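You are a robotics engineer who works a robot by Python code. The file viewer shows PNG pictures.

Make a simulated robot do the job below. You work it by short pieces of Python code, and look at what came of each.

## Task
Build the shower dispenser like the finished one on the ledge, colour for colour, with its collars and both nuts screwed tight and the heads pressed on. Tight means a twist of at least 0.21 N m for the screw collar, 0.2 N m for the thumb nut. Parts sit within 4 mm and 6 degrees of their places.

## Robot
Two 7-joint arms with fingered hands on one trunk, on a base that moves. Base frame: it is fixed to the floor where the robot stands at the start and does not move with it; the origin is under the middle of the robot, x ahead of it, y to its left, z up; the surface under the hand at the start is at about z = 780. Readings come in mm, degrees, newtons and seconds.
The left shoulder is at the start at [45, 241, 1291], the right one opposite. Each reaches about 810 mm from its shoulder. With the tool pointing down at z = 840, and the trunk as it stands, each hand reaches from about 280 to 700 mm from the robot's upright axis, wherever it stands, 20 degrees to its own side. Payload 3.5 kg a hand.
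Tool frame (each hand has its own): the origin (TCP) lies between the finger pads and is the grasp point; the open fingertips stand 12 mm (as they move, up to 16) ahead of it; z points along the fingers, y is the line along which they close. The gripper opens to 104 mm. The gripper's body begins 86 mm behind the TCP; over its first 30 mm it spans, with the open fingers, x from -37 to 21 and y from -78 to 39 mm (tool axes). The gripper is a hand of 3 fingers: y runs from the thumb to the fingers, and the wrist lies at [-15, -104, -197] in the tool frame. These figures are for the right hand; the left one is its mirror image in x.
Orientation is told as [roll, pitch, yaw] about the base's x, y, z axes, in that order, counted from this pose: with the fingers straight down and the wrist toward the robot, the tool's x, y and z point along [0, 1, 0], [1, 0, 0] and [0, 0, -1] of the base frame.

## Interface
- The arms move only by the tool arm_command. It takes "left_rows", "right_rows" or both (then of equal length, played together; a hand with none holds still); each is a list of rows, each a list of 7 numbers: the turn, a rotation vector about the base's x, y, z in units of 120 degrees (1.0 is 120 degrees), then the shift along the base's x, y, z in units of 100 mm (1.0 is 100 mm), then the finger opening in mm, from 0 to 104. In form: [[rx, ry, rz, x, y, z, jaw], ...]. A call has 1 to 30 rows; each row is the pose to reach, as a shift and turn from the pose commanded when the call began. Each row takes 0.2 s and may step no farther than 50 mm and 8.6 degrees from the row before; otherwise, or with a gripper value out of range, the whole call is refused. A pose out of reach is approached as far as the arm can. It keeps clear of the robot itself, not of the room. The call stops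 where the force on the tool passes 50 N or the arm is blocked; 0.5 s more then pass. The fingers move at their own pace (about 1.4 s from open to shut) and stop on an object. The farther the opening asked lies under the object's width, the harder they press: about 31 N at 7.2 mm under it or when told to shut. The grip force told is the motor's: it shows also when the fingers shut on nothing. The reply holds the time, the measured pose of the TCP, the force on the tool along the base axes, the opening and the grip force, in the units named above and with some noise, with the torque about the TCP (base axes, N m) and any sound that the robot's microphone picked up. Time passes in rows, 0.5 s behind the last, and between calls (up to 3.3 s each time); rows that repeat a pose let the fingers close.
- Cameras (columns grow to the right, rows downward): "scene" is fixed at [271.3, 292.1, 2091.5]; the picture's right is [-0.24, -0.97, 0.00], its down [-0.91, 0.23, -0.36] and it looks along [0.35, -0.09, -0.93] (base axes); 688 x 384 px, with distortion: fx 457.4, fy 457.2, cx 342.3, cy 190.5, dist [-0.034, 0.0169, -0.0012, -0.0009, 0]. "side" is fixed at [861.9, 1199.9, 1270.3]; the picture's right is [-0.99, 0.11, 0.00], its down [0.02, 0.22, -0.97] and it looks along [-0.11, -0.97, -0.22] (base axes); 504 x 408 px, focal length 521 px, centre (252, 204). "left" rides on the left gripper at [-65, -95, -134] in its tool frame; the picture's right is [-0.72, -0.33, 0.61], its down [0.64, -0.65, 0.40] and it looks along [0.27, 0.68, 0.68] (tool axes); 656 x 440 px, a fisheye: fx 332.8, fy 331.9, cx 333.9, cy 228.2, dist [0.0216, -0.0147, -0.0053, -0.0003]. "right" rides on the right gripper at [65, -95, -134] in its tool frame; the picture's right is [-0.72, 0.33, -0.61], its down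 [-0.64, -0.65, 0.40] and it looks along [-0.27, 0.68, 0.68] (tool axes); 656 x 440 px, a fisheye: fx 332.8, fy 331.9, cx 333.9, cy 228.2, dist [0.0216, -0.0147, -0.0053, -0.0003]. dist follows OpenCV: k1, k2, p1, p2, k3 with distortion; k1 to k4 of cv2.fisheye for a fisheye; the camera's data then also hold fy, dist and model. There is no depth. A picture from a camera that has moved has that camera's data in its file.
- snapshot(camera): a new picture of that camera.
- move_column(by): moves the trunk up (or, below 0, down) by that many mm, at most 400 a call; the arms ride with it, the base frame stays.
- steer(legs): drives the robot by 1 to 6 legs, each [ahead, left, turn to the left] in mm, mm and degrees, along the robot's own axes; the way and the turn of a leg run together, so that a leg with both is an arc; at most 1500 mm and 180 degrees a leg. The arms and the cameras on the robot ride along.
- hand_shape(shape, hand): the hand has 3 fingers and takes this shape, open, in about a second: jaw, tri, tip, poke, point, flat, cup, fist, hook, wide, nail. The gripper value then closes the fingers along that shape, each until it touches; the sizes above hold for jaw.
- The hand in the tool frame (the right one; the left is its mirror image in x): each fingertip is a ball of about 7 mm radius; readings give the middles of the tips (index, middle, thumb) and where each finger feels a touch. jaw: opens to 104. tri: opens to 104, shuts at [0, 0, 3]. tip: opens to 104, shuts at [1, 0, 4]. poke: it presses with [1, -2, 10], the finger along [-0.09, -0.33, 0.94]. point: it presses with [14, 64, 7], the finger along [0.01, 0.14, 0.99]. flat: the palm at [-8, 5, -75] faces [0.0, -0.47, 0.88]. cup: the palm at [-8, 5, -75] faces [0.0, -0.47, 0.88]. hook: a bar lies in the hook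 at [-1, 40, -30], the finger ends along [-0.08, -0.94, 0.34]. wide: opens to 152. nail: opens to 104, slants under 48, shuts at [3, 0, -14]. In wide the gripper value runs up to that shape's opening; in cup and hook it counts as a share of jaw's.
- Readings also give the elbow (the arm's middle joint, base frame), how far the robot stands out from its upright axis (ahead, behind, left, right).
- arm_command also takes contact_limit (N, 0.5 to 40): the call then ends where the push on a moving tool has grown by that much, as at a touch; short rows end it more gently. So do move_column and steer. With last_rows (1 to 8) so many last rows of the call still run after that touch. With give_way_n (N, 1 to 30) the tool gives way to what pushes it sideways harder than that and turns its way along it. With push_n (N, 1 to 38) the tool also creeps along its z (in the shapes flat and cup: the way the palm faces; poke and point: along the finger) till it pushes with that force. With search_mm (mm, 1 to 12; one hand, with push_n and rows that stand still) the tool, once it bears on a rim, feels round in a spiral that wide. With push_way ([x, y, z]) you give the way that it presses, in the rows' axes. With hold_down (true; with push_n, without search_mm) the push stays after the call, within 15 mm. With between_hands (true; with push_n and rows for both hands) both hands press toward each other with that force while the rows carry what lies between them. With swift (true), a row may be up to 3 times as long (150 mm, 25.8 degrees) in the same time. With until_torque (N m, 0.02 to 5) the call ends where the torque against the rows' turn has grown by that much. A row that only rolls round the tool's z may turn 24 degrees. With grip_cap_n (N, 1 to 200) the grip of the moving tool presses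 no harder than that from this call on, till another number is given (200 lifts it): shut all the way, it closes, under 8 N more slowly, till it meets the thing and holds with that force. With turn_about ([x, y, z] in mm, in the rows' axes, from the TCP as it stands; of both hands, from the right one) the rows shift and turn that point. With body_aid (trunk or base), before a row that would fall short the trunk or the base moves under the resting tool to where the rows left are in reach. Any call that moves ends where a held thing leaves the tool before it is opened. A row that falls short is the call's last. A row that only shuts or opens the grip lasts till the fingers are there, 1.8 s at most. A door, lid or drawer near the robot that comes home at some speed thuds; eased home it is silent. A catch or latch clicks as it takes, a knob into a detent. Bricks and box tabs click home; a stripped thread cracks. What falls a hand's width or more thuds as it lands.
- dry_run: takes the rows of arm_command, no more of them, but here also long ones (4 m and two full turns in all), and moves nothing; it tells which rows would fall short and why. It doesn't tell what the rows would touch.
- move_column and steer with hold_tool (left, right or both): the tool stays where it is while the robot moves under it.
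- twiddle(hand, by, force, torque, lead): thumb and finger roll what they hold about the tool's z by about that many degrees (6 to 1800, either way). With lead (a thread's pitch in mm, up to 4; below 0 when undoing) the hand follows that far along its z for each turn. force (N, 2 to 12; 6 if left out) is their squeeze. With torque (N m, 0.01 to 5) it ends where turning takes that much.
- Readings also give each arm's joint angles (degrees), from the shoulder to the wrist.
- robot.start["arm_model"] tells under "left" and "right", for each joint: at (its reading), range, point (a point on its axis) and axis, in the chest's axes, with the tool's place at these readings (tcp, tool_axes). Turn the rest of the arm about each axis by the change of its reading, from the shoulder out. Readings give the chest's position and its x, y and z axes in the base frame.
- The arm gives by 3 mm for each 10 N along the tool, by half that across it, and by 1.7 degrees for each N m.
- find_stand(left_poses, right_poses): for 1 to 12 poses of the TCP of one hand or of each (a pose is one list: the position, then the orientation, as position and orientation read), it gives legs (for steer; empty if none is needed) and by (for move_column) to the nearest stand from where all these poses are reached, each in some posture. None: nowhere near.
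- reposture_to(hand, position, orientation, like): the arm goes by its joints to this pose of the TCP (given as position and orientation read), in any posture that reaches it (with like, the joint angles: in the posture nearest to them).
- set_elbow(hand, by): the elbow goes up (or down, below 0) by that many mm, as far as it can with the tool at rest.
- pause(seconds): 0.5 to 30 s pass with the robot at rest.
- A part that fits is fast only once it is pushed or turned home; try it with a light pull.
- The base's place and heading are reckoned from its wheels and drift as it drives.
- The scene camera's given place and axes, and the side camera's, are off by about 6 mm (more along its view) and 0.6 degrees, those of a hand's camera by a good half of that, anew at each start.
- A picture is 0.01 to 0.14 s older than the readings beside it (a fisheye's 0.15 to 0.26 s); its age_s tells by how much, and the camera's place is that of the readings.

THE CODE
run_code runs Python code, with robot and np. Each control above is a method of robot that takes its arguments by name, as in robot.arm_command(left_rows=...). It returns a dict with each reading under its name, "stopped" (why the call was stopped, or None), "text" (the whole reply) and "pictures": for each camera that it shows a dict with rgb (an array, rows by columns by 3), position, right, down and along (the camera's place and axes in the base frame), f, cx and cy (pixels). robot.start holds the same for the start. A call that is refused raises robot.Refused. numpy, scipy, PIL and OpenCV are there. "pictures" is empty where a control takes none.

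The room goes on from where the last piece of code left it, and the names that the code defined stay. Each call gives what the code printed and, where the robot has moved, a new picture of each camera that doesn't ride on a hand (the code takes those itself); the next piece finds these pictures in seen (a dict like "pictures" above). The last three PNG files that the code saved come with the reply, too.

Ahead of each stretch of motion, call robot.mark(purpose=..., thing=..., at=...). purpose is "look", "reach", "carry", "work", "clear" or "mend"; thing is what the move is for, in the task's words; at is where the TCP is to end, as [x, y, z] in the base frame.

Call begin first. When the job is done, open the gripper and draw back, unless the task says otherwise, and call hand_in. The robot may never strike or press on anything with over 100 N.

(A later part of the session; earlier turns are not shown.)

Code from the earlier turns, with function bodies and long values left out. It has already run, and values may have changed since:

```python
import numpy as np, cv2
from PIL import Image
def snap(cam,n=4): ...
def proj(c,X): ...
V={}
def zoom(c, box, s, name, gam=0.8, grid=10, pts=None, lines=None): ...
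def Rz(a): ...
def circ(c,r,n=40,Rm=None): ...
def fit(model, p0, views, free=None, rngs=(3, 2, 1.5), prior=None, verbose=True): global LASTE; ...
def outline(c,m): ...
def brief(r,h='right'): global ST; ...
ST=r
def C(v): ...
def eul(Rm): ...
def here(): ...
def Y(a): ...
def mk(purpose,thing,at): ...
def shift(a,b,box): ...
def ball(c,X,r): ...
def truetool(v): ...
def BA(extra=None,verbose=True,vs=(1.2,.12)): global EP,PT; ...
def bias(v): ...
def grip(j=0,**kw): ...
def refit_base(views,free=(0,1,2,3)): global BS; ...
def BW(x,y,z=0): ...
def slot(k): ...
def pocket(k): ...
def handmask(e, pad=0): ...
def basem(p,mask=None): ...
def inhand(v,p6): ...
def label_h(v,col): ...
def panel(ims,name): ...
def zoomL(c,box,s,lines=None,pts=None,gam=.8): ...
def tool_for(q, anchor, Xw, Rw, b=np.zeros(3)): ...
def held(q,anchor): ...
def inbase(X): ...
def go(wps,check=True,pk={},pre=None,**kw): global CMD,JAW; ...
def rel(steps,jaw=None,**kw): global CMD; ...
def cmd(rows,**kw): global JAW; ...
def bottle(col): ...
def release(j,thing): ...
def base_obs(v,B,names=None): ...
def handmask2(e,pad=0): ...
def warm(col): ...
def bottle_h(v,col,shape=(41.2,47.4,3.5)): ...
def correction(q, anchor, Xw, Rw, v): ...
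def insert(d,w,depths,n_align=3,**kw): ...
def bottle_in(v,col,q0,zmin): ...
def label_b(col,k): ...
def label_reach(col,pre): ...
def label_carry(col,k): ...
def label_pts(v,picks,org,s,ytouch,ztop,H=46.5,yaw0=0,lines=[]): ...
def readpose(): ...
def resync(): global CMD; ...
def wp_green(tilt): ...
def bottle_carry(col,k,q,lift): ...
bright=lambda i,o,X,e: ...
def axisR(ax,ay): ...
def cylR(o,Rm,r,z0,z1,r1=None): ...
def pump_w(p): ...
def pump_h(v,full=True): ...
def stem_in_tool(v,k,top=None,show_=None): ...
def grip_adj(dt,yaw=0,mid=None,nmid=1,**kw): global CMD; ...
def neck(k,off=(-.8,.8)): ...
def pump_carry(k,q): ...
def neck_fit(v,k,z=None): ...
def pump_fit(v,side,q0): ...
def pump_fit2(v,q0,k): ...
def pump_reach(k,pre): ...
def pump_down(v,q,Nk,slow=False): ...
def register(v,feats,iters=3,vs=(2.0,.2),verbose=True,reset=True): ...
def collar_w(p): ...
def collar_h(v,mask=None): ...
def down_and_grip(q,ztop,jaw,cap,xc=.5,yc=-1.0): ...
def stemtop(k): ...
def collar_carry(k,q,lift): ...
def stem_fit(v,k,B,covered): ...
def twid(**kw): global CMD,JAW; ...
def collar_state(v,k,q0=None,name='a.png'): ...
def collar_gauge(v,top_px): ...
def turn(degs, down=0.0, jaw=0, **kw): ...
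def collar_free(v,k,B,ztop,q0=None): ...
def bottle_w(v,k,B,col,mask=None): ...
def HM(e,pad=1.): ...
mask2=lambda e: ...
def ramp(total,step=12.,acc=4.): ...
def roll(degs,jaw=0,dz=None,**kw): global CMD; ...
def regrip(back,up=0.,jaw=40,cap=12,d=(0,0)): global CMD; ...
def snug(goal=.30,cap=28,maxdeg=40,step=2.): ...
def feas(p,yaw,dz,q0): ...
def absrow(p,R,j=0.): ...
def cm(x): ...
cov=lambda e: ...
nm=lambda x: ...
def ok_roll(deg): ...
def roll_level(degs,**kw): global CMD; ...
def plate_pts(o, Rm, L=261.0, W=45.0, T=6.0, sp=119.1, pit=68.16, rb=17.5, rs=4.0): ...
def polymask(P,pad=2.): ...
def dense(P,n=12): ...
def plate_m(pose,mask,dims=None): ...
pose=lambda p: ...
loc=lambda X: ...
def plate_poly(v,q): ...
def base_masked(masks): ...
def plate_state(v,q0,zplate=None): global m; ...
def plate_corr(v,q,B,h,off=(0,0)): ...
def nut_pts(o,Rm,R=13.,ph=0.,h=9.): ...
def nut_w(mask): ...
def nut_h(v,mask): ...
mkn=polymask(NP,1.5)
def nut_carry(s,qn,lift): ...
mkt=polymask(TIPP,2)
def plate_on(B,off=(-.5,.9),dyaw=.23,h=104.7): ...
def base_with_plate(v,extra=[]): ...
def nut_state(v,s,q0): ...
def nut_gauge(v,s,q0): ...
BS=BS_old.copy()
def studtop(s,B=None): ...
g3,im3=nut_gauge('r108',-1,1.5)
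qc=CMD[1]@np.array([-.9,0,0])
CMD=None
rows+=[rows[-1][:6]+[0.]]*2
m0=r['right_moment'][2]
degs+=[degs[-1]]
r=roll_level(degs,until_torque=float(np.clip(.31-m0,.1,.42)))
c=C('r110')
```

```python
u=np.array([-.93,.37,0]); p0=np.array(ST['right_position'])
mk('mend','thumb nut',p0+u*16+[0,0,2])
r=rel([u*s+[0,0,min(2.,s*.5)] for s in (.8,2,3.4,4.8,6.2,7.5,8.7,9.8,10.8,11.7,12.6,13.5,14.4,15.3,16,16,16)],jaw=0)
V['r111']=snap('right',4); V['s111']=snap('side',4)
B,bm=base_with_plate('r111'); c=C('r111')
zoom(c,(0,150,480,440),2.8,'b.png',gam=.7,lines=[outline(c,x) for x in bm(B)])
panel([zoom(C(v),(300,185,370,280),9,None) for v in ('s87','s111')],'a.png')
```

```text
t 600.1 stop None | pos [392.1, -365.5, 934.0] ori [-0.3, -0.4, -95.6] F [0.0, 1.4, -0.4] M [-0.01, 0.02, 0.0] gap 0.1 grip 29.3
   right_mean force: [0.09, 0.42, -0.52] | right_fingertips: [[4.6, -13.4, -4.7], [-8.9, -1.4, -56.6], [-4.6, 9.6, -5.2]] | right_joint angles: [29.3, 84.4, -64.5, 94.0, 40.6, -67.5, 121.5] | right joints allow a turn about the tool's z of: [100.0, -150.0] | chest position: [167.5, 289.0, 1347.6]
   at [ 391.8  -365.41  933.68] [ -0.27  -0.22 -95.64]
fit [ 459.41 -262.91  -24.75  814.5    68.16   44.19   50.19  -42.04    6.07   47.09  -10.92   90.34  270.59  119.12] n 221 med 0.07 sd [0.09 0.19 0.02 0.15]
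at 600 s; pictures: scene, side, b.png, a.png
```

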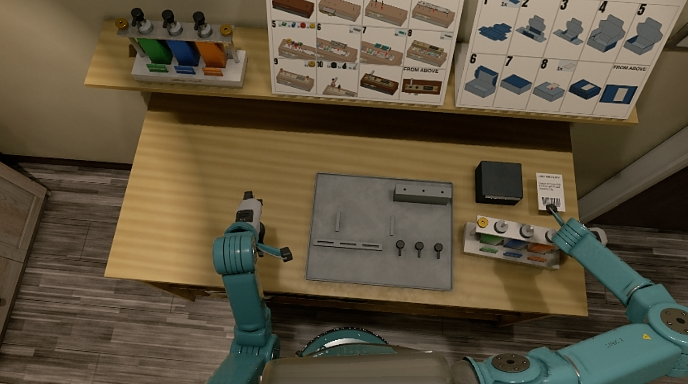

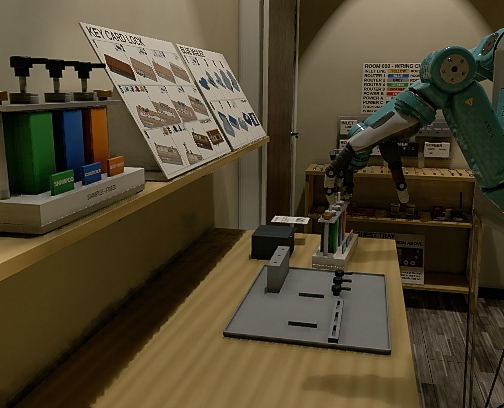

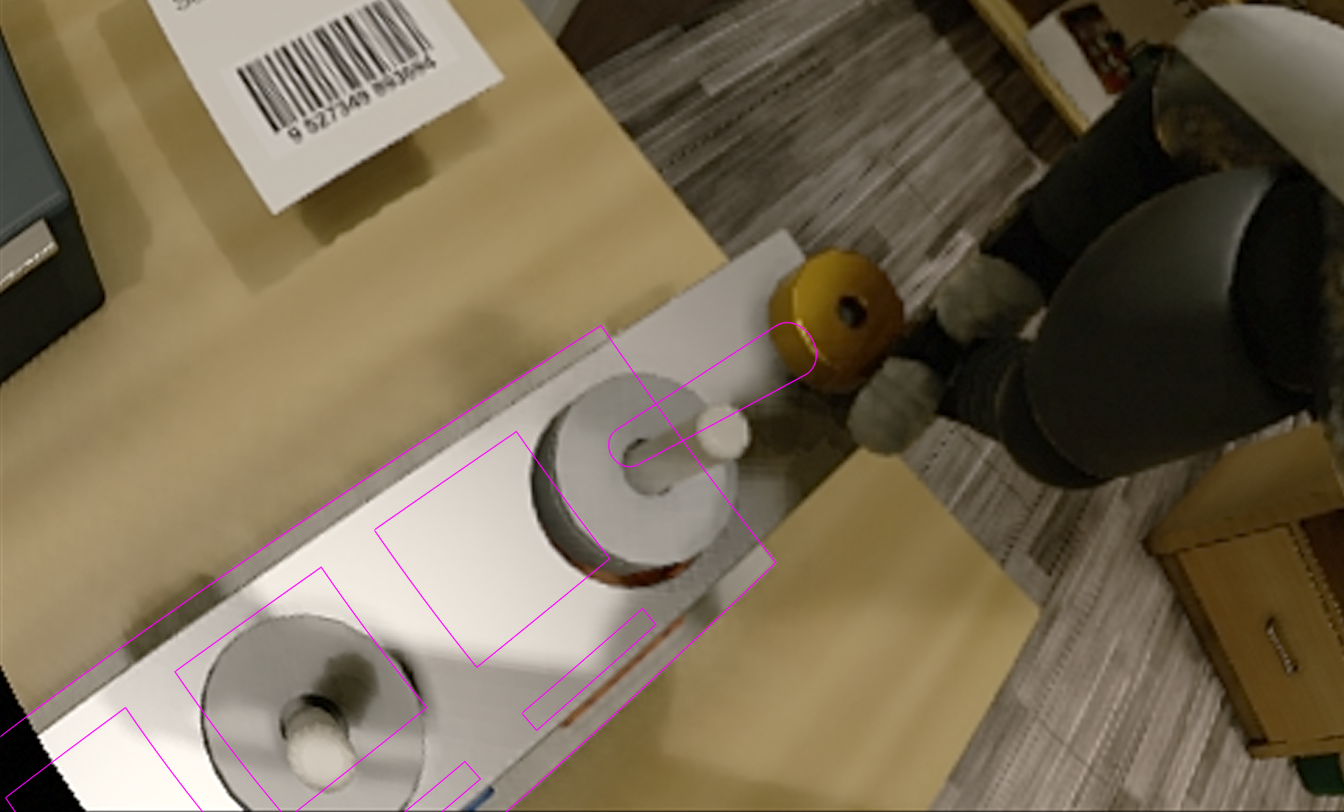

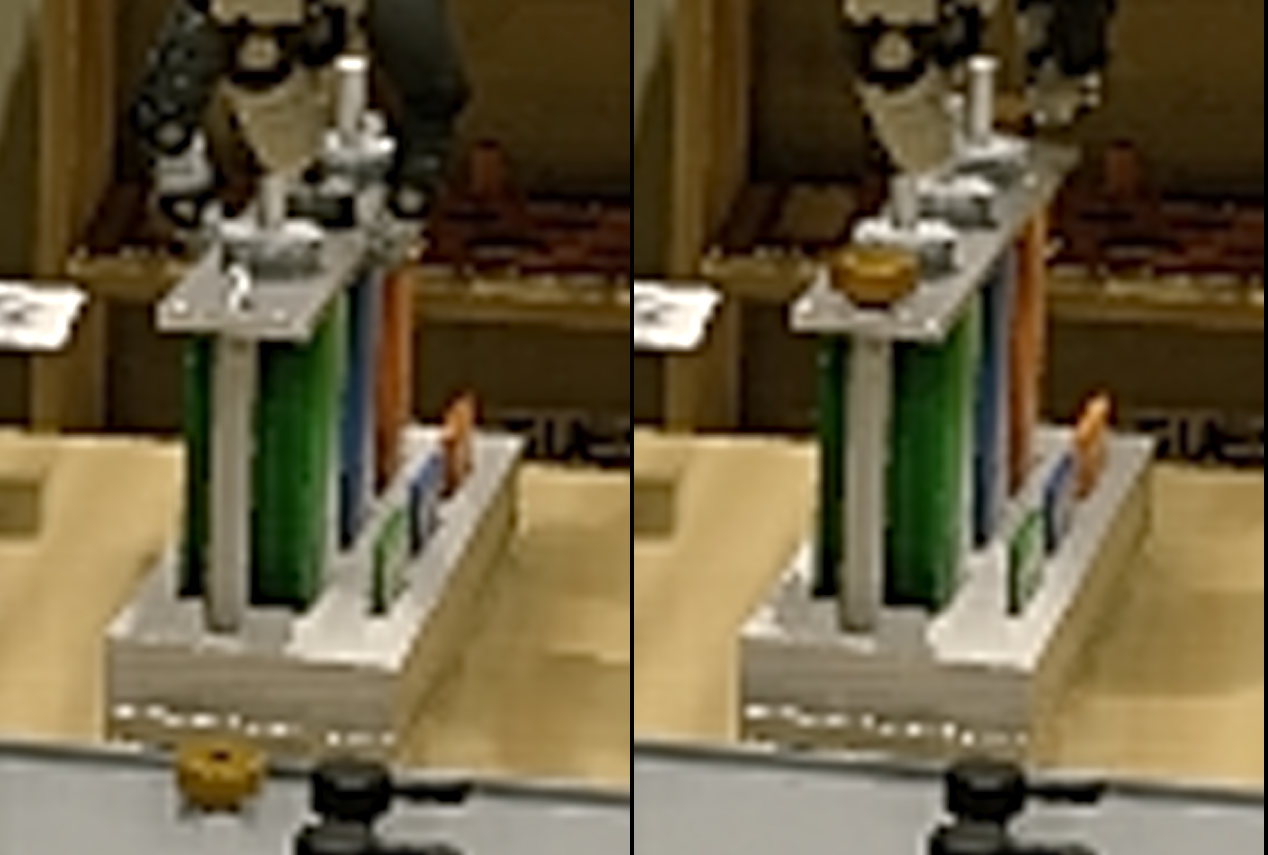

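```python
resync(); S=studtop(-1,B); tp=np.r_[S[:2],953.]
mk('mend','thumb nut',np.r_[S[:2],933.5])
r=go([(CMD[0]+[-2,0,20],Y(-90),20),(tp+[0,0,2],Y(-55),44),(tp,Y(-45),44)],pk=dict(v=14,w=7,acc=5,blend=[8,5]))
print(r['right_fingertips'])
if r['right_finger_gap']>30:
    r=robot.hand_shape(shape='tri',hand='right'); brief(r); JAW=104; print(r['right_fingertips'])
    V['r112']=snap('right',6); v='r112'; c=C(v)
    mkn_tip,mkt_tip=mkn,mkt
    mkn=mkt=lambda e:handmask(e,2)
    g,im=nut_gauge(v,-1,1.3); B,bm=base_with_plate(v)
    panel([zoom(c,(100,100,480,440),2.4,None,gam=.7,lines=[outline(c,x) for x in bm(B)]),im],'a.png')
```

```text
t 602.6 stop None | pos [410.6, -370.4, 954.0] ori [0.0, 0.1, -44.9] F [-0.2, -0.2, -0.7] M [-0.01, 0.01, 0.0] gap 43.7 grip 0.1
   right_fingertips: [[-0.4, 29.4, 4.7], [-9.2, -2.7, -47.8], [-0.8, -30.1, 2.6]] | right_joint angles: [23.3, 95.7, -67.6, 94.0, 32.2, -24.5, 90.1] | right joints allow a turn about the tool's z of: [140.0, -20.0] | chest position: [167.5, 289.1, 1347.6]
   at [ 408.59 -371.51  953.72] [ -0.04   0.07 -45.07] err [-0.96 -0.41  0.72] 11 rows
[[-0.4, 29.4, 4.7], [-9.2, -2.7, -47.8], [-0.8, -30.1, 2.6]]
t 603.5 stop None | pos [410.6, -370.3, 954.0] ori [-0.1, 0.1, -45.1] F [-0.1, -0.6, -0.3] M [-0.04, 0.03, 0.0] gap 99.7 grip 0.0
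[[7.6, 56.0, 3.6], [-9.3, 52.3, 3.9], [0.0, -59.2, 2.7]]
fit [ 459.76 -264.16  -24.95  814.72   68.16   44.19   50.19  -42.04    6.07   47.09  -10.92   90.34  270.59  119.12] n 431 med 0.19 sd [0.04 0.05 0.03 0.19]
r112 gap under nut 0.40 off [-0.   -0.91] phase 16.986073586479836 nut top in tool [ 0.19  1.13 20.28] score 36
fit [ 459.76 -264.16  -24.95  814.72   68.16   44.19   50.19  -42.04    6.07   47.09  -10.92   90.34  270.59  119.12] n 431 med 0.19 sd [0.04 0.05 0.03 0.19]
at 604 s; pictures: scene, side, a.png
```

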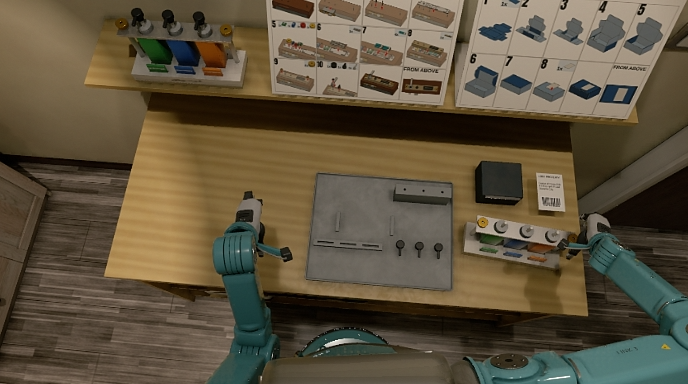

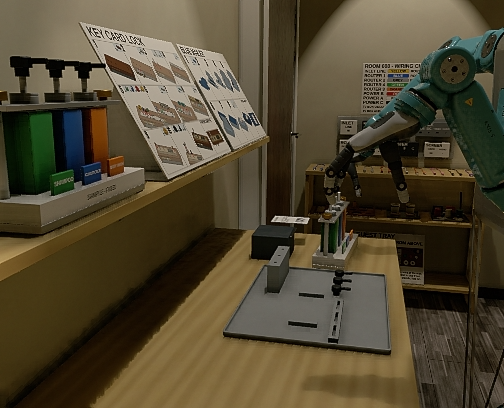

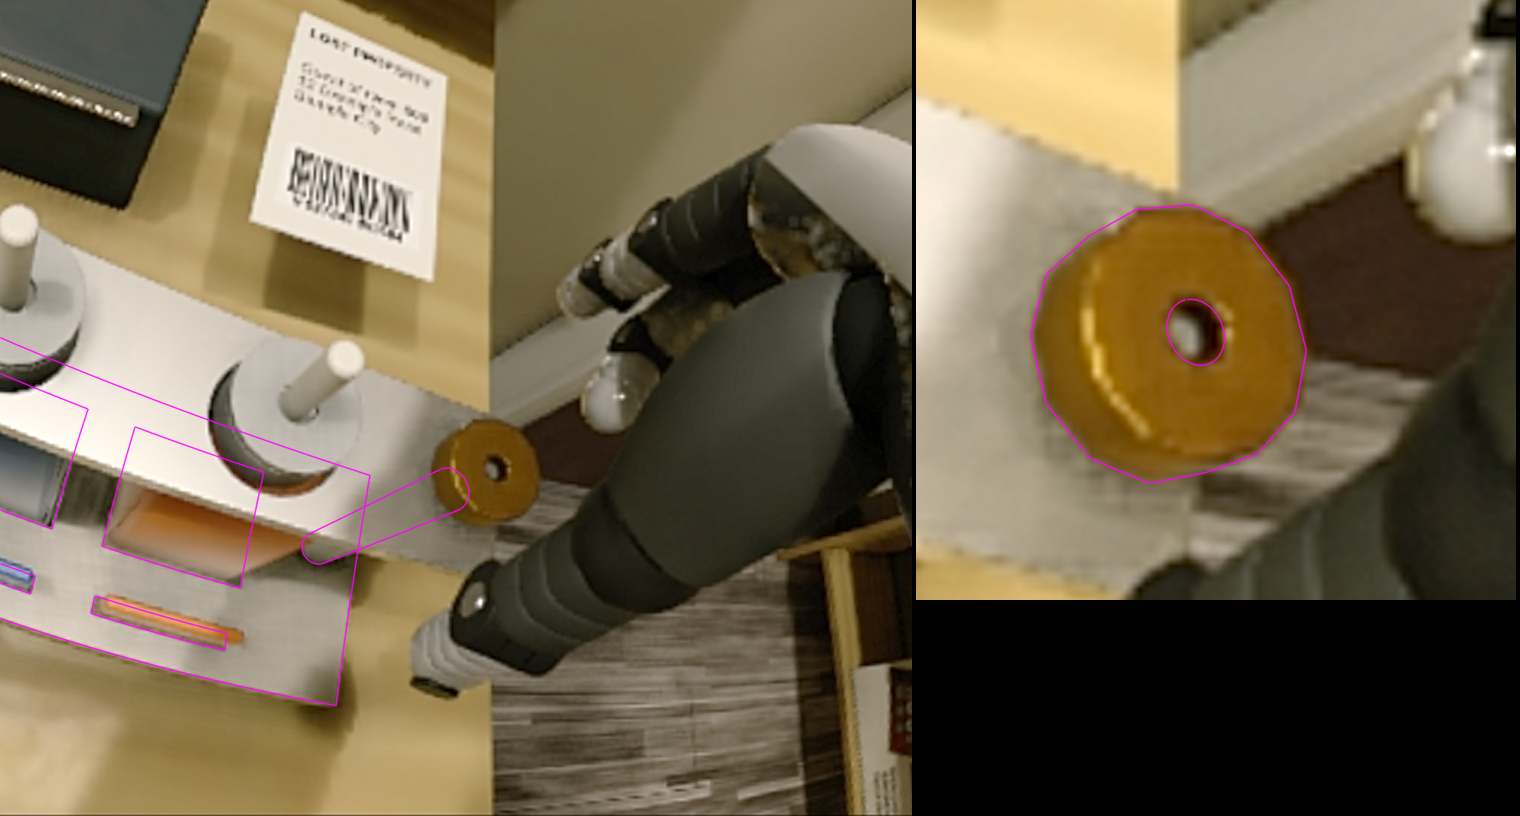

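```python
mkn,mkt=mkn_tip,mkt_tip
B0,_=base_with_plate('r112'); tp_,tR=truetool('r112'); Nw=tp_+tR@np.array([0,1.4,19.9])
tgt=Nw-Y(-60)@np.array([.1,-.4,-1.2]); d=tgt-tp_; w=np.array([0,0,-60-eul(tR)[2]]); print(d,w)
rows=[[*(w*a/120),*(d[:2]*a/100),d[2]*b/100,j] for a,b,j in ((.2,.05,85),(.55,.18,68),(.85,.36,52),(1,.56,42),(1,.74,38),(1,.88,37),(1,1,37))]
r=cmd([[float(a) for a in x] for x in rows],contact_limit=4); CMD=None
V['r113']=snap('right',4)
mkn=mkt=lambda e:HM(e,3)|handmask2(e,2)
g,im=nut_gauge('r113',-1,1.0); Image.fromarray(im).save('a.png')
```

```text
fit [ 459.76 -264.16  -24.95  814.72   68.16   44.19   50.19  -42.04    6.07   47.09  -10.92   90.34  270.59  119.12] n 431 med 0.19 sd [0.04 0.05 0.03 0.19]
[  1.08  -1.38 -21.1 ] [  0.     0.   -14.82]
t 605.4 stop None | pos [412.9, -371.7, 933.4] ori [0.2, 0.2, -59.5] F [0.5, 0.6, -0.4] M [-0.01, -0.01, 0.0] gap 34.4 grip 0.1
   right_fingertips: [[8.5, 25.6, 3.4], [-9.0, 25.4, 4.2], [-0.5, -25.3, 3.4]] | right_joint angles: [24.4, 90.4, -66.7, 92.8, 31.8, -37.2, 100.5] | right joints allow a turn about the tool's z of: [120.0, -30.0] | chest position: [167.5, 289.0, 1347.6]
fit [ 460.31 -265.43  -24.81  813.54   68.16   44.19   50.19  -42.04    6.07   47.09  -10.92   90.34  270.59  119.12] n 338 med 0.21 sd [0.04 0.08 0.02 0.21]
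r113 gap under nut 1.78 off [-0.1  0. ] phase 18.57929710359425 nut top in tool [-0.9  -0.75 -1.27] score 53
at 605 s; pictures: scene, side, a.png
```

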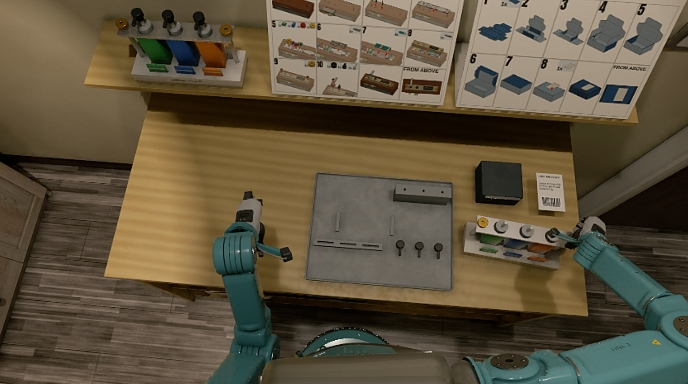

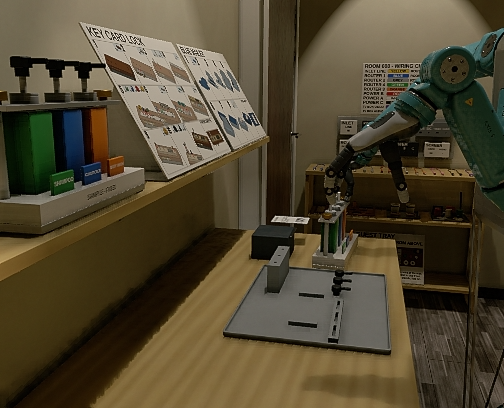

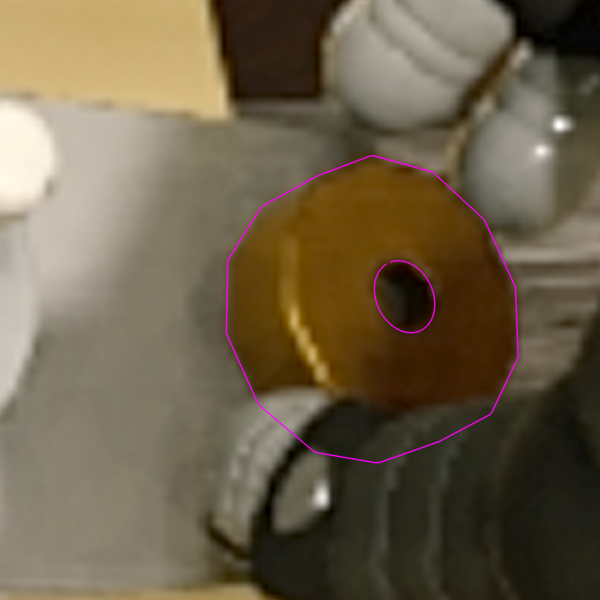

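```python
mk('work','thumb nut',np.array(ST['right_position']))
qc=Y(-59.5)@np.array([-.5,0,0])
r=cmd([[0.,0,0,qc[0]/100,qc[1]/100,0,30.],[0.,0,0,qc[0]/100,qc[1]/100,0,0.],[0.,0,0,qc[0]/100,qc[1]/100,0,0.]],grip_cap_n=28)
m0=r['right_moment'][2]
if np.linalg.norm(r['right_force'])<6:
    degs=list(np.arange(1,14)*1.7); degs+=[degs[-1]]
    r=roll(degs,until_torque=float(np.clip(.30-m0,.1,.34)))
V['r114']=snap('right',4)
g,im2=nut_gauge('r114',-1,1.0); panel([im,im2],'a.png')
```

```text
t 606.8 stop None | pos [409.4, -370.8, 934.1] ori [0.2, 0.4, -59.4] F [-1.9, 6.2, 0.1] M [-0.02, -0.01, -0.05] gap 20.6 grip 28.1
   right_mean force: [-2.15, 4.29, 0.24] | right_fingertips: [[8.2, 16.5, 3.6], [-8.5, 16.2, 3.6], [0.3, -17.0, 2.3]] | right_touch: [[6.2, 12.7, 2.5], [-7.1, 12.2, 3.2], [-0.4, -11.5, 1.5]] | right_joint angles: [24.2, 90.4, -66.8, 93.0, 31.7, -37.1, 100.8] | right joints allow a turn about the tool's z of: [120.0, -30.0] | chest position: [168.2, 290.3, 1346.3]
fit [ 460.04 -265.89  -24.78  815.4    68.16   44.19   50.19  -42.04    6.07   47.09  -10.92   90.34  270.59  119.12] n 355 med 0.21 sd [0.04 0.07 0.02 0.2 ]
r114 gap under nut 1.93 off [-0.02  0.  ] phase 16.851877595434402 nut top in tool [-0.67  1.29 -2.17] score 56
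at 607 s; pictures: scene, side, a.png
```

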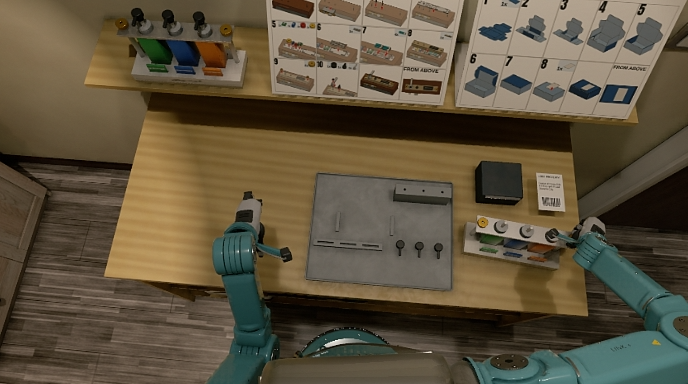

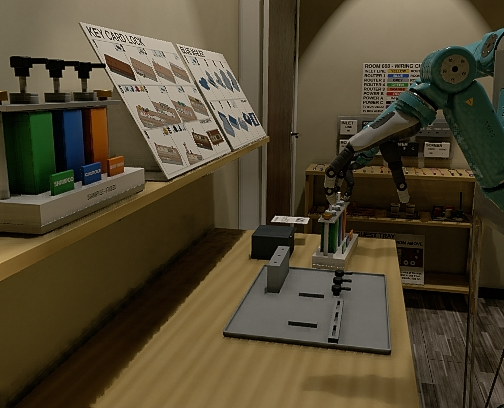

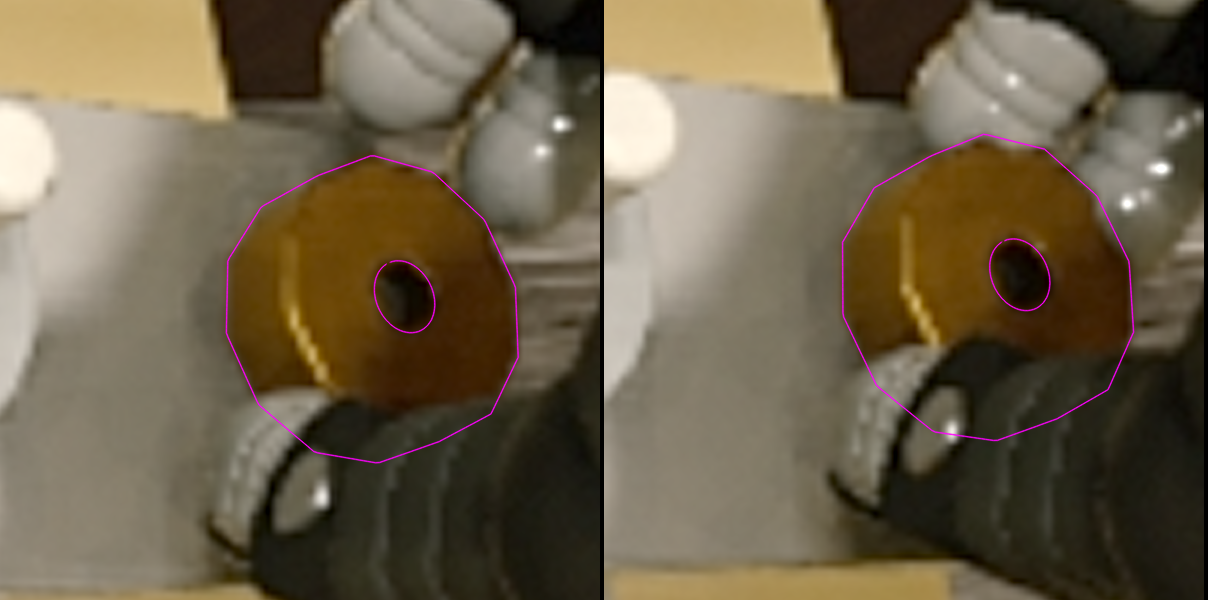

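```python
sh=np.array([-.45,.95,0]); degs=[0.,.8]+list(np.arange(1,14)*1.7+.8); degs+=[degs[-1]]
rows=[[0.,0,-a/120,*(sh*min(1,(i+1)/2)/100),0.] for i,a in enumerate(degs)]
r=cmd([[float(a) for a in x] for x in rows],until_torque=.33); CMD=None
V['r115']=snap('right',4)
g,im3=nut_gauge('r115',-1,1.0); panel([im2,im3],'a.png')
```

```text
t 611.3 stop None | pos [411.3, -368.5, 932.6] ori [0.1, 0.0, -81.8] F [1.0, 3.4, 0.6] M [-0.03, -0.01, 0.27] gap 19.6 grip 28.3
   right_fingertips: [[8.2, 16.5, 3.6], [-8.5, 16.2, 3.6], [-1.0, -16.8, 2.5]] | right_touch: [[5.8, 13.2, 3.4], [-6.2, 11.7, 3.1], [-0.2, -12.7, 2.3]] | right_joint angles: [26.8, 85.4, -63.3, 92.8, 37.1, -57.0, 112.1] | right joints allow a turn about the tool's z of: [100.0, -50.0] | chest position: [168.4, 290.3, 1346.3]
fit [ 455.81 -267.72  -25.99  799.89   68.16   44.19   50.19  -42.04    6.07   47.09  -10.92   90.34  270.59  119.12] n 102 med 0.07 sd [0.28 0.25 0.07 0.69]
r115 gap under nut -1.66 off [ 0. -0.] phase 7.614913323491254 nut top in tool [-7.04  5.36 15.4 ] score 13
at 611 s; pictures: scene, side, a.png
```

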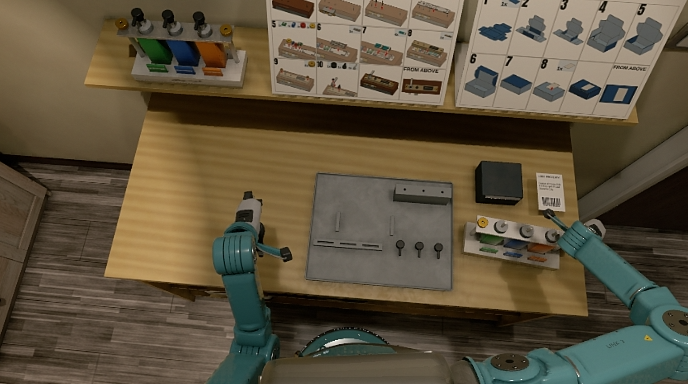

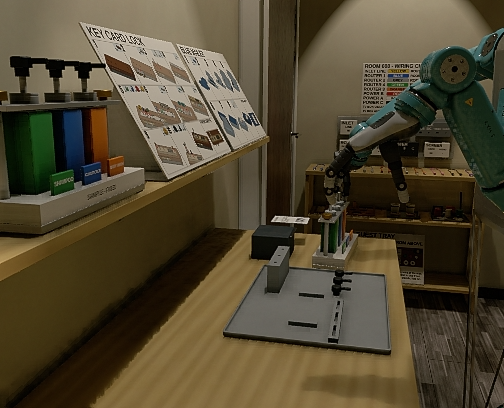

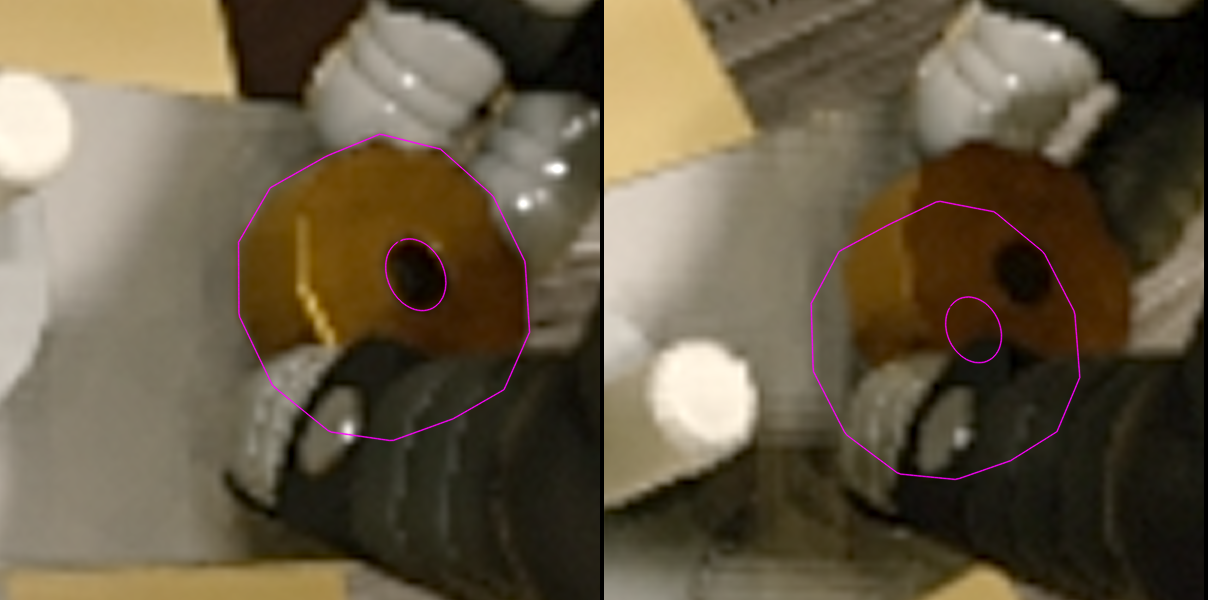

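```python
r=roll([1.5,3.3,5.1,6.9,8.3,8.3],until_torque=.09)
```

```text
t 612.6 stop None | pos [411.5, -368.5, 932.7] ori [-0.1, 0.2, -90.1] F [1.2, 2.4, 0.7] M [-0.01, -0.01, 0.3] gap 20.0 grip 28.0
   right_fingertips: [[8.2, 16.5, 3.6], [-8.6, 15.4, 2.2], [0.6, -16.8, 1.8]] | right_touch: [[6.4, 13.1, 2.9], [-6.5, 12.2, 2.9], [-0.1, -11.7, 1.7]] | right_joint angles: [28.2, 82.9, -61.9, 91.1, 39.6, -63.9, 115.2] | right joints allow a turn about the tool's z of: [90.0, -60.0] | chest position: [168.4, 290.3, 1346.3]
at 613 s; pictures: scene, side
```

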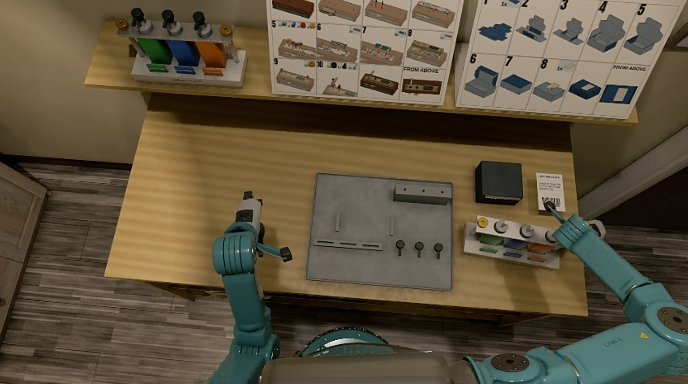

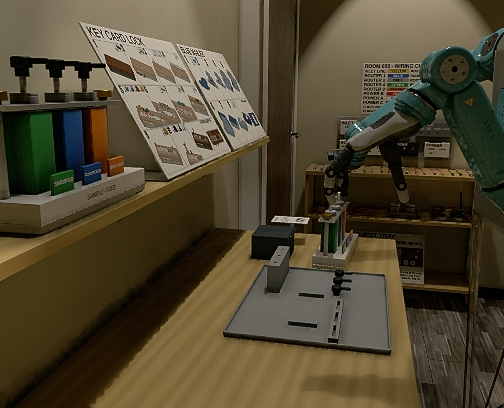

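```python
def head_parts(o,Rm,R=11.6,h=10.,r2=7.8,H=19.8,L=36.,w=3.2,z0=1.,z1=7.):
    # local: origin top centre, z down, nozzle along -y
    noz=np.array([[sx*w,-y,z] for sx in (-1,1) for y in (R-1,L) for z in (z0,z1)])@Rm.T+o
    return cylR(o,Rm,R,0,h),cylR(o,Rm,r2,h,H),noz
def head_m(pose,mask,c,dims=lambda p:()):
    def m(p):
        o,Rm=pose(p); a,b,n=head_parts(o,Rm,*dims(p)); P=[cv2.convexHull(proj(c,x).astype(np.float32))[:,0] for x in (a,b,n)]
        ins=lambda k,e:np.array([cv2.pointPolygonTest(P[k],(float(u),float(v_)),True)>-1.5 for u,v_ in e])
        return [(a,'hull',lambda i,o_,X,e:~mask(e)&~ins(1,e)&~ins(2,e)),(b,'hull',lambda i,o_,X,e:~mask(e)&~ins(0,e)&~ins(2,e)),(n,'hull',lambda i,o_,X,e:~mask(e)&~ins(0,e)&~ins(1,e))]
    return m
ims=[]
for v_,n in (('r89','h3'),('r89','h2'),('r57','h3'),('r80','h1'),('r100','h1'),('r54','h3')):
    c_=C(v_); u=proj(c_,PT[n]+[-8,2,-6])[0]; h=max(20,np.ptp(proj(c_,np.vstack(head_parts(PT[n],Y(-18.5)))),axis=0).max()*.7)
    ims.append(cv2.resize(zoom(c_,(u[0]-h,u[1]-h,u[0]+h,u[1]+h),225/h,None,gam=.55,lines=[outline(c_,(x,'hull',None)) for x in head_parts(PT[n],Y(-18.5))]),(450,450)))
Image.fromarray(np.vstack([np.hstack(ims[:3]),np.hstack(ims[3:])])).save('a.png')
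```

```text
at 613 s; pictures: a.png
```

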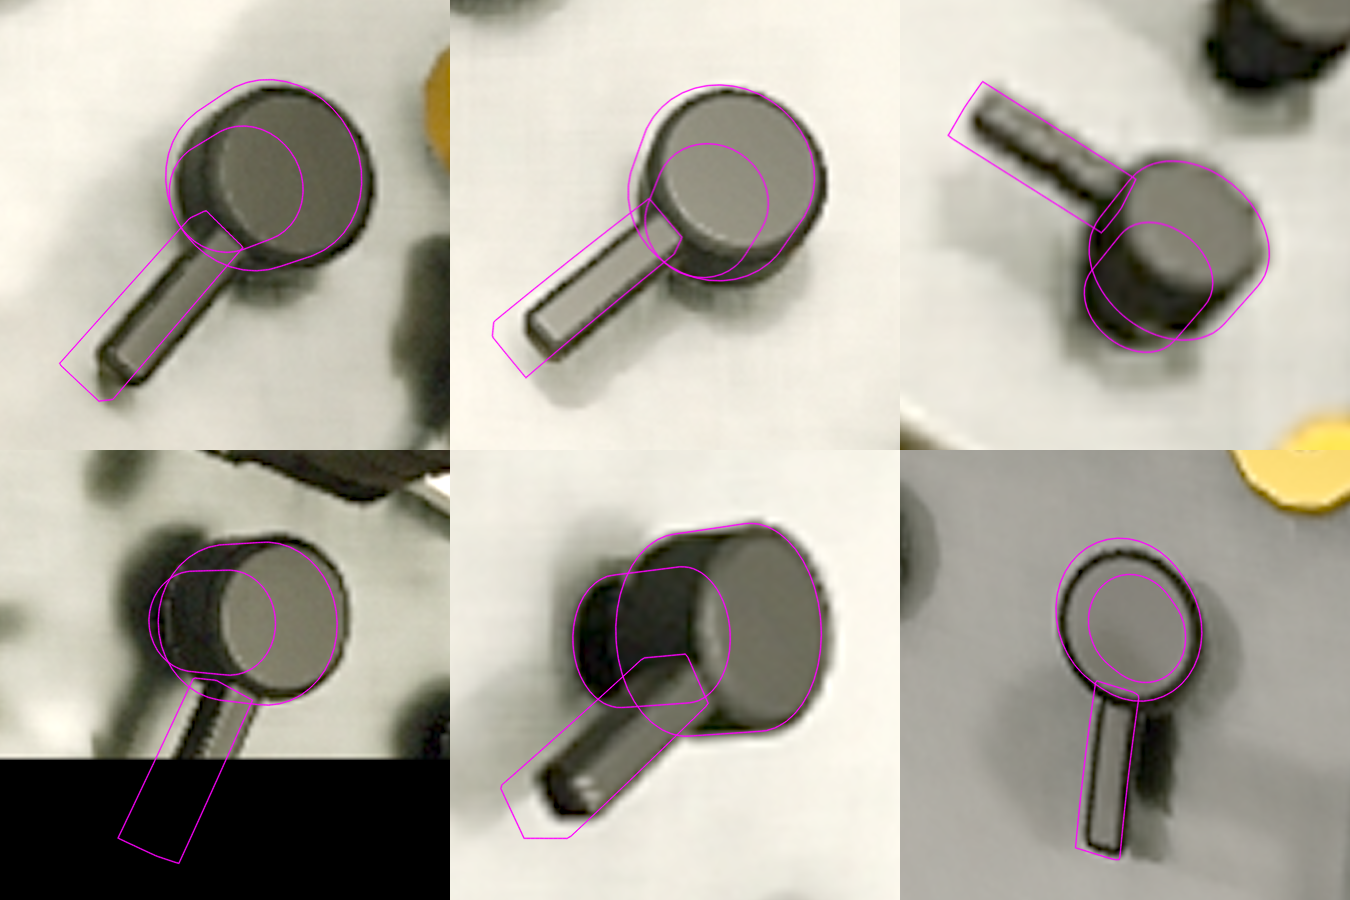

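```python
nomask=lambda e:np.zeros(len(e),bool); res={}
for v_,n in (('r100','h1'),('r89','h3'),('r89','h2'),('r90','h3'),('r57','h3')):
    c_=C(v_); m=head_m(lambda p:(p[:3],Y(p[3])),nomask,c_,lambda p:p[4:12])
    D=np.array([11.6,9.5,7.8,19.8,33.5,3.,1.3,6.])
    p=fit(m,np.r_[PT[n],-18.5,D],[v_],free=[0,1,3],rngs=(5,4,3,2),verbose=False)
    p=fit(m,p,[v_],free=[0,1,3,4,5,6,7,8,9,10,11],rngs=(2,1.2),prior=lambda p:(p[4:12]-D)*.6); res[v_,n]=p
resync()
for yaw in (40,55,71.5):
    for n,k in (('h3',2),('h1',0)):
        S=stemtop(k)
        rows=[absrow(CMD[0]+[0,0,60],Y(-80),40),absrow(np.array([480,-150,1000.]),Y(0),40),absrow(PT[n]+[0,0,120],Y(yaw),40),absrow(PT[n],Y(yaw),40),absrow(PT[n]+[0,0,190],Y(yaw),40),absrow(S+[0,0,35],Y(yaw-6.6),40),absrow(S+[0,0,5],Y(yaw-6.6),40)]
        print(yaw,n,robot.dry_run(right_rows=rows)['text'].split('\n')[0])
```

```text
fit [533.96  46.94 805.47 -18.73  11.96  11.01   8.02  21.63  33.43   2.89   0.65   6.46] n 104 med 0.11 sd [0.12 0.13 0.64 0.07 0.45 0.27 0.36 0.51 0.11 0.55 0.59]
fit [498.51 -57.53 805.45 -18.46  11.95  10.63   7.8   19.8   32.87   3.25   1.05   6.02] n 140 med 0.1 sd [0.07 0.05 0.21 0.05 0.51 0.67 0.67 0.18 0.07 0.6  0.57]
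fit [516.15  -5.34 805.47 -18.08  11.91  10.65   7.8   19.8   33.57   2.95  -1.32   6.39] n 151 med 0.08 sd [0.07 0.03 0.27 0.04 0.46 0.67 0.67 0.2  0.09 0.85 0.77]
fit [497.26 -57.17 805.45 -18.57  11.99  10.76   7.8   19.8   33.29   3.14   0.49   6.45] n 156 med 0.11 sd [0.05 0.05 0.29 0.04 0.35 0.67 0.67 0.22 0.09 0.81 0.83]
fit [497.61 -54.61 805.45 -19.31  12.     9.65   8.19  20.96  33.6    3.13   1.14   5.96] n 65 med 0.12 sd [0.29 0.28 1.18 0.22 0.68 0.81 1.26 0.34 0.41 0.63 0.59]
40 h3 every row is in reach
40 h1 every row is in reach
55 h3 every row is in reach
55 h1 every row is in reach
71.5 h3 every row is in reach
71.5 h1 every row is in reach
at 613 s; pictures: scene, side
```

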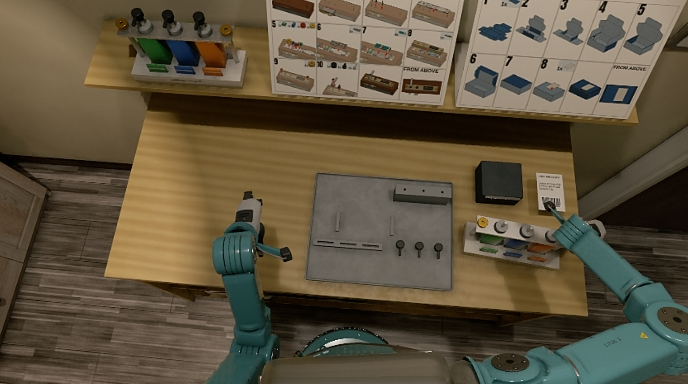

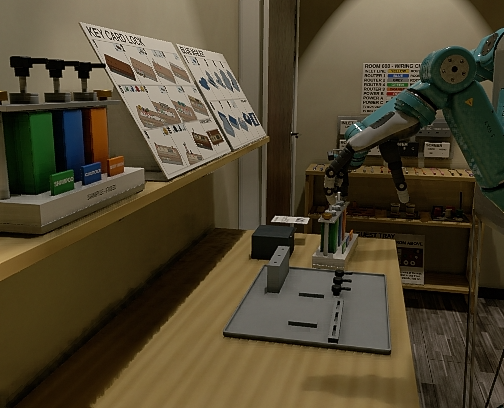

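```python
HD=np.array([11.95,10.7,8.,20.5,33.4,3.,1.,6.3])
c=C('r114'); L=[]
for off in (55,70,90,-55,-75,-90,-110):
    o,Rm=inhand('r114',[0,1.5,-1.5,0,0,off]); L+=[outline(c,(head_parts(o,Rm,*HD)[2],'hull',None))]
L+=[outline(c,(x,'hull',None)) for x in head_parts(o,Rm,*HD)[:2]]+[outline(c,(cylR(o,Rm,4,25,53),'hull',None))]
zoom(c,(230,220,400,360),7,'a.png',gam=.6,lines=L)
for yaw in (-75,-90):
    for n,k in (('h3',2),('h1',0)):
        S=stemtop(k)
        rows=[absrow(CMD[0]+[0,0,60],Y(-80),40),absrow(np.array([480,-150,1000.]),Y(yaw),40),absrow(PT[n]+[0,0,120],Y(yaw),40),absrow(PT[n],Y(yaw),40),absrow(PT[n]+[0,0,190],Y(yaw),40),absrow(S+[0,0,35],Y(yaw-6.6),40),absrow(S+[0,0,5],Y(yaw-6.6),40)]
        print(yaw,n,robot.dry_run(right_rows=rows)['text'].split('\n')[0])
```

```text
-75 h3 every row is in reach
-75 h1 every row is in reach
-90 h3 every row is in reach
-90 h1 every row is in reach
at 613 s; pictures: scene, side, a.png
```

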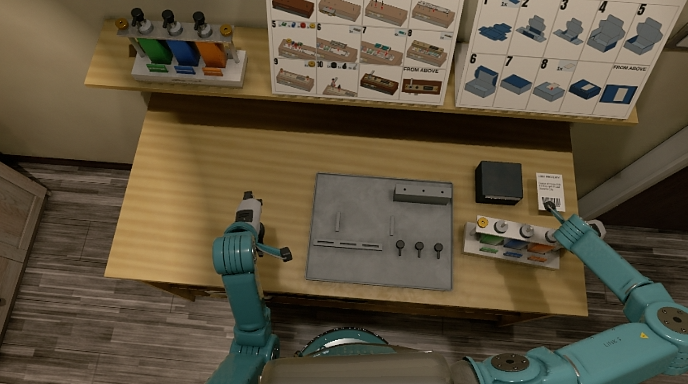

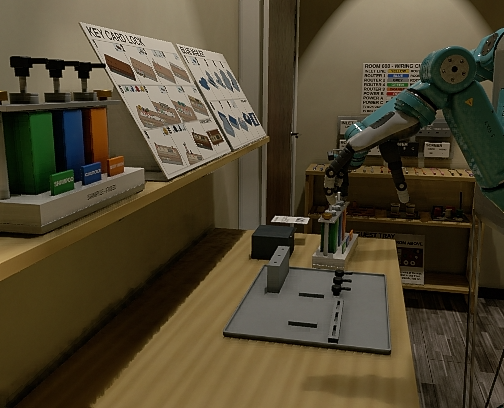

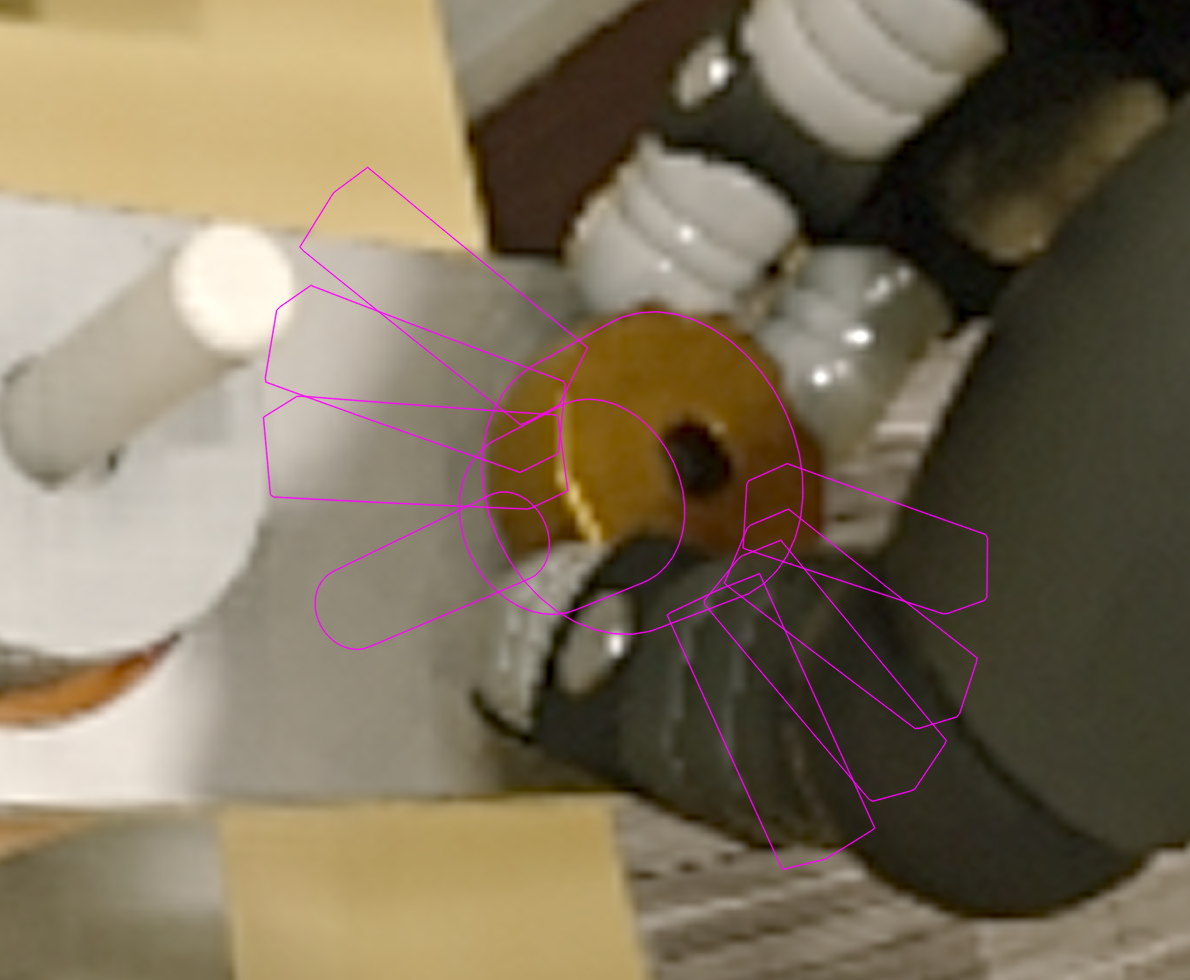

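```python
resync(); mk('clear','thumb nut',CMD[0]+[0,0,55])
r=cmd([[0,0,4/120,0,0,0,0.],[0,0,4/120,0,0,0,33.]]); CMD=(CMD[0],Rz(4)@CMD[1])
HOFF=60.
def head_reach(n,lift,pk=None):
    X=PT[n]; tp=np.r_[X[:2],824.]; R=Y(-18.5+HOFF); mk('reach','head',tp-[0,0,19])
    return go(lift+[(tp+[-2,6,150],Y(-18.5+HOFF-14),36),(tp+[0,0,45],R,36),(tp,R,36)],pk=pk or dict(v=40,w=8,acc=11,blend=[20]+[60]*(len(lift)-1)+[55,20],hold=2))
OPENT=np.array([(476,570),(492,528),(560,512),(640,505),(700,490),(720,420),(700,360),(655,335),(648,310),(610,298),(580,262),(610,200),(690,115),(740,50),(830,0),(1155,0),(1155,480),(900,625),(790,675),(640,685),(490,615)],float)/3.5+[150,170]
def head_look(v,n):
    V[v]=snap('right'); c=C(v); tp_,tR=truetool(v); zt=tp_[2]-((tp_[2]+ST['right_position'][2])/2-805.46)
    m=head_m(lambda p:(p[:3],Y(p[3])),polymask(OPENT,6),c,lambda p:HD)
    p=fit(m,[*PT[n][:2],zt,-18.5],[v],free=[0,1,3],rngs=(6,4,3,2,1.2)); p2=fit(m,p,[v],rngs=(2,1.2),prior=lambda x:[(x[2]-zt)*1.5])
    q=(p2[:3]-tp_)@tR; print('head top in tool',q,'nozzle offset',eul(tR)[2]-p2[3])
    zoom(c,(200,200,420,400),5,'a.png',gam=.6,lines=[outline(c,x) for x in m(p2)]); return q
r=head_reach('h3',[(CMD[0]+[0,0,62],Y(-82),34),(np.array([445,-225,1005.]),Y(-35),36)])
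if r is not None: q=head_look('r116','h3')
```

```text
t 614.2 stop None | pos [410.3, -371.0, 933.6] ori [0.1, 0.2, -86.8] F [0.4, 0.2, 0.8] M [0.0, 0.06, 0.0] gap 33.3 grip 0.1
   right_fingertips: [[8.6, 22.6, 4.2], [-9.7, 21.8, 3.8], [0.4, -24.6, 2.9]] | right_joint angles: [27.5, 83.9, -62.2, 91.6, 38.8, -61.1, 113.7] | right joints allow a turn about the tool's z of: [90.0, -60.0] | chest position: [168.1, 290.0, 1346.3]
t 619.1 stop None | pos [499.0, -58.5, 825.6] ori [0.2, -0.3, 40.5] F [-0.5, 0.5, -0.4] M [0.02, -0.01, 0.0] gap 35.1 grip 0.2
   right_mean force: [0.33, -0.48, 0.0] | right_fingertips: [[10.0, 25.1, 4.7], [-9.4, 24.8, 3.6], [0.4, -24.6, 2.9]] | right_joint angles: [32.1, 61.1, -73.4, 87.5, 89.0, -18.6, -38.8] | right joints allow a turn about the tool's z of: [0.0, 0.0] | chest position: [168.4, 289.3, 1345.9]
   at [498.34 -60.53 825.32] [ 0.18 -0.2  40.44] err [-0.16 -4.9   1.32] 24 rows
fit [500.01 -57.1  805.32 -18.91] n 67 med 0.23 sd [0.12 0.11 0.32]
fit [500.02 -57.1  805.32 -18.92] n 68 med 0.23 sd [0.2  0.11 0.24 0.32]
head top in tool [ 1.46  3.43 20.02] nozzle offset 59.35998519610156
at 619 s; pictures: scene, side, a.png
```

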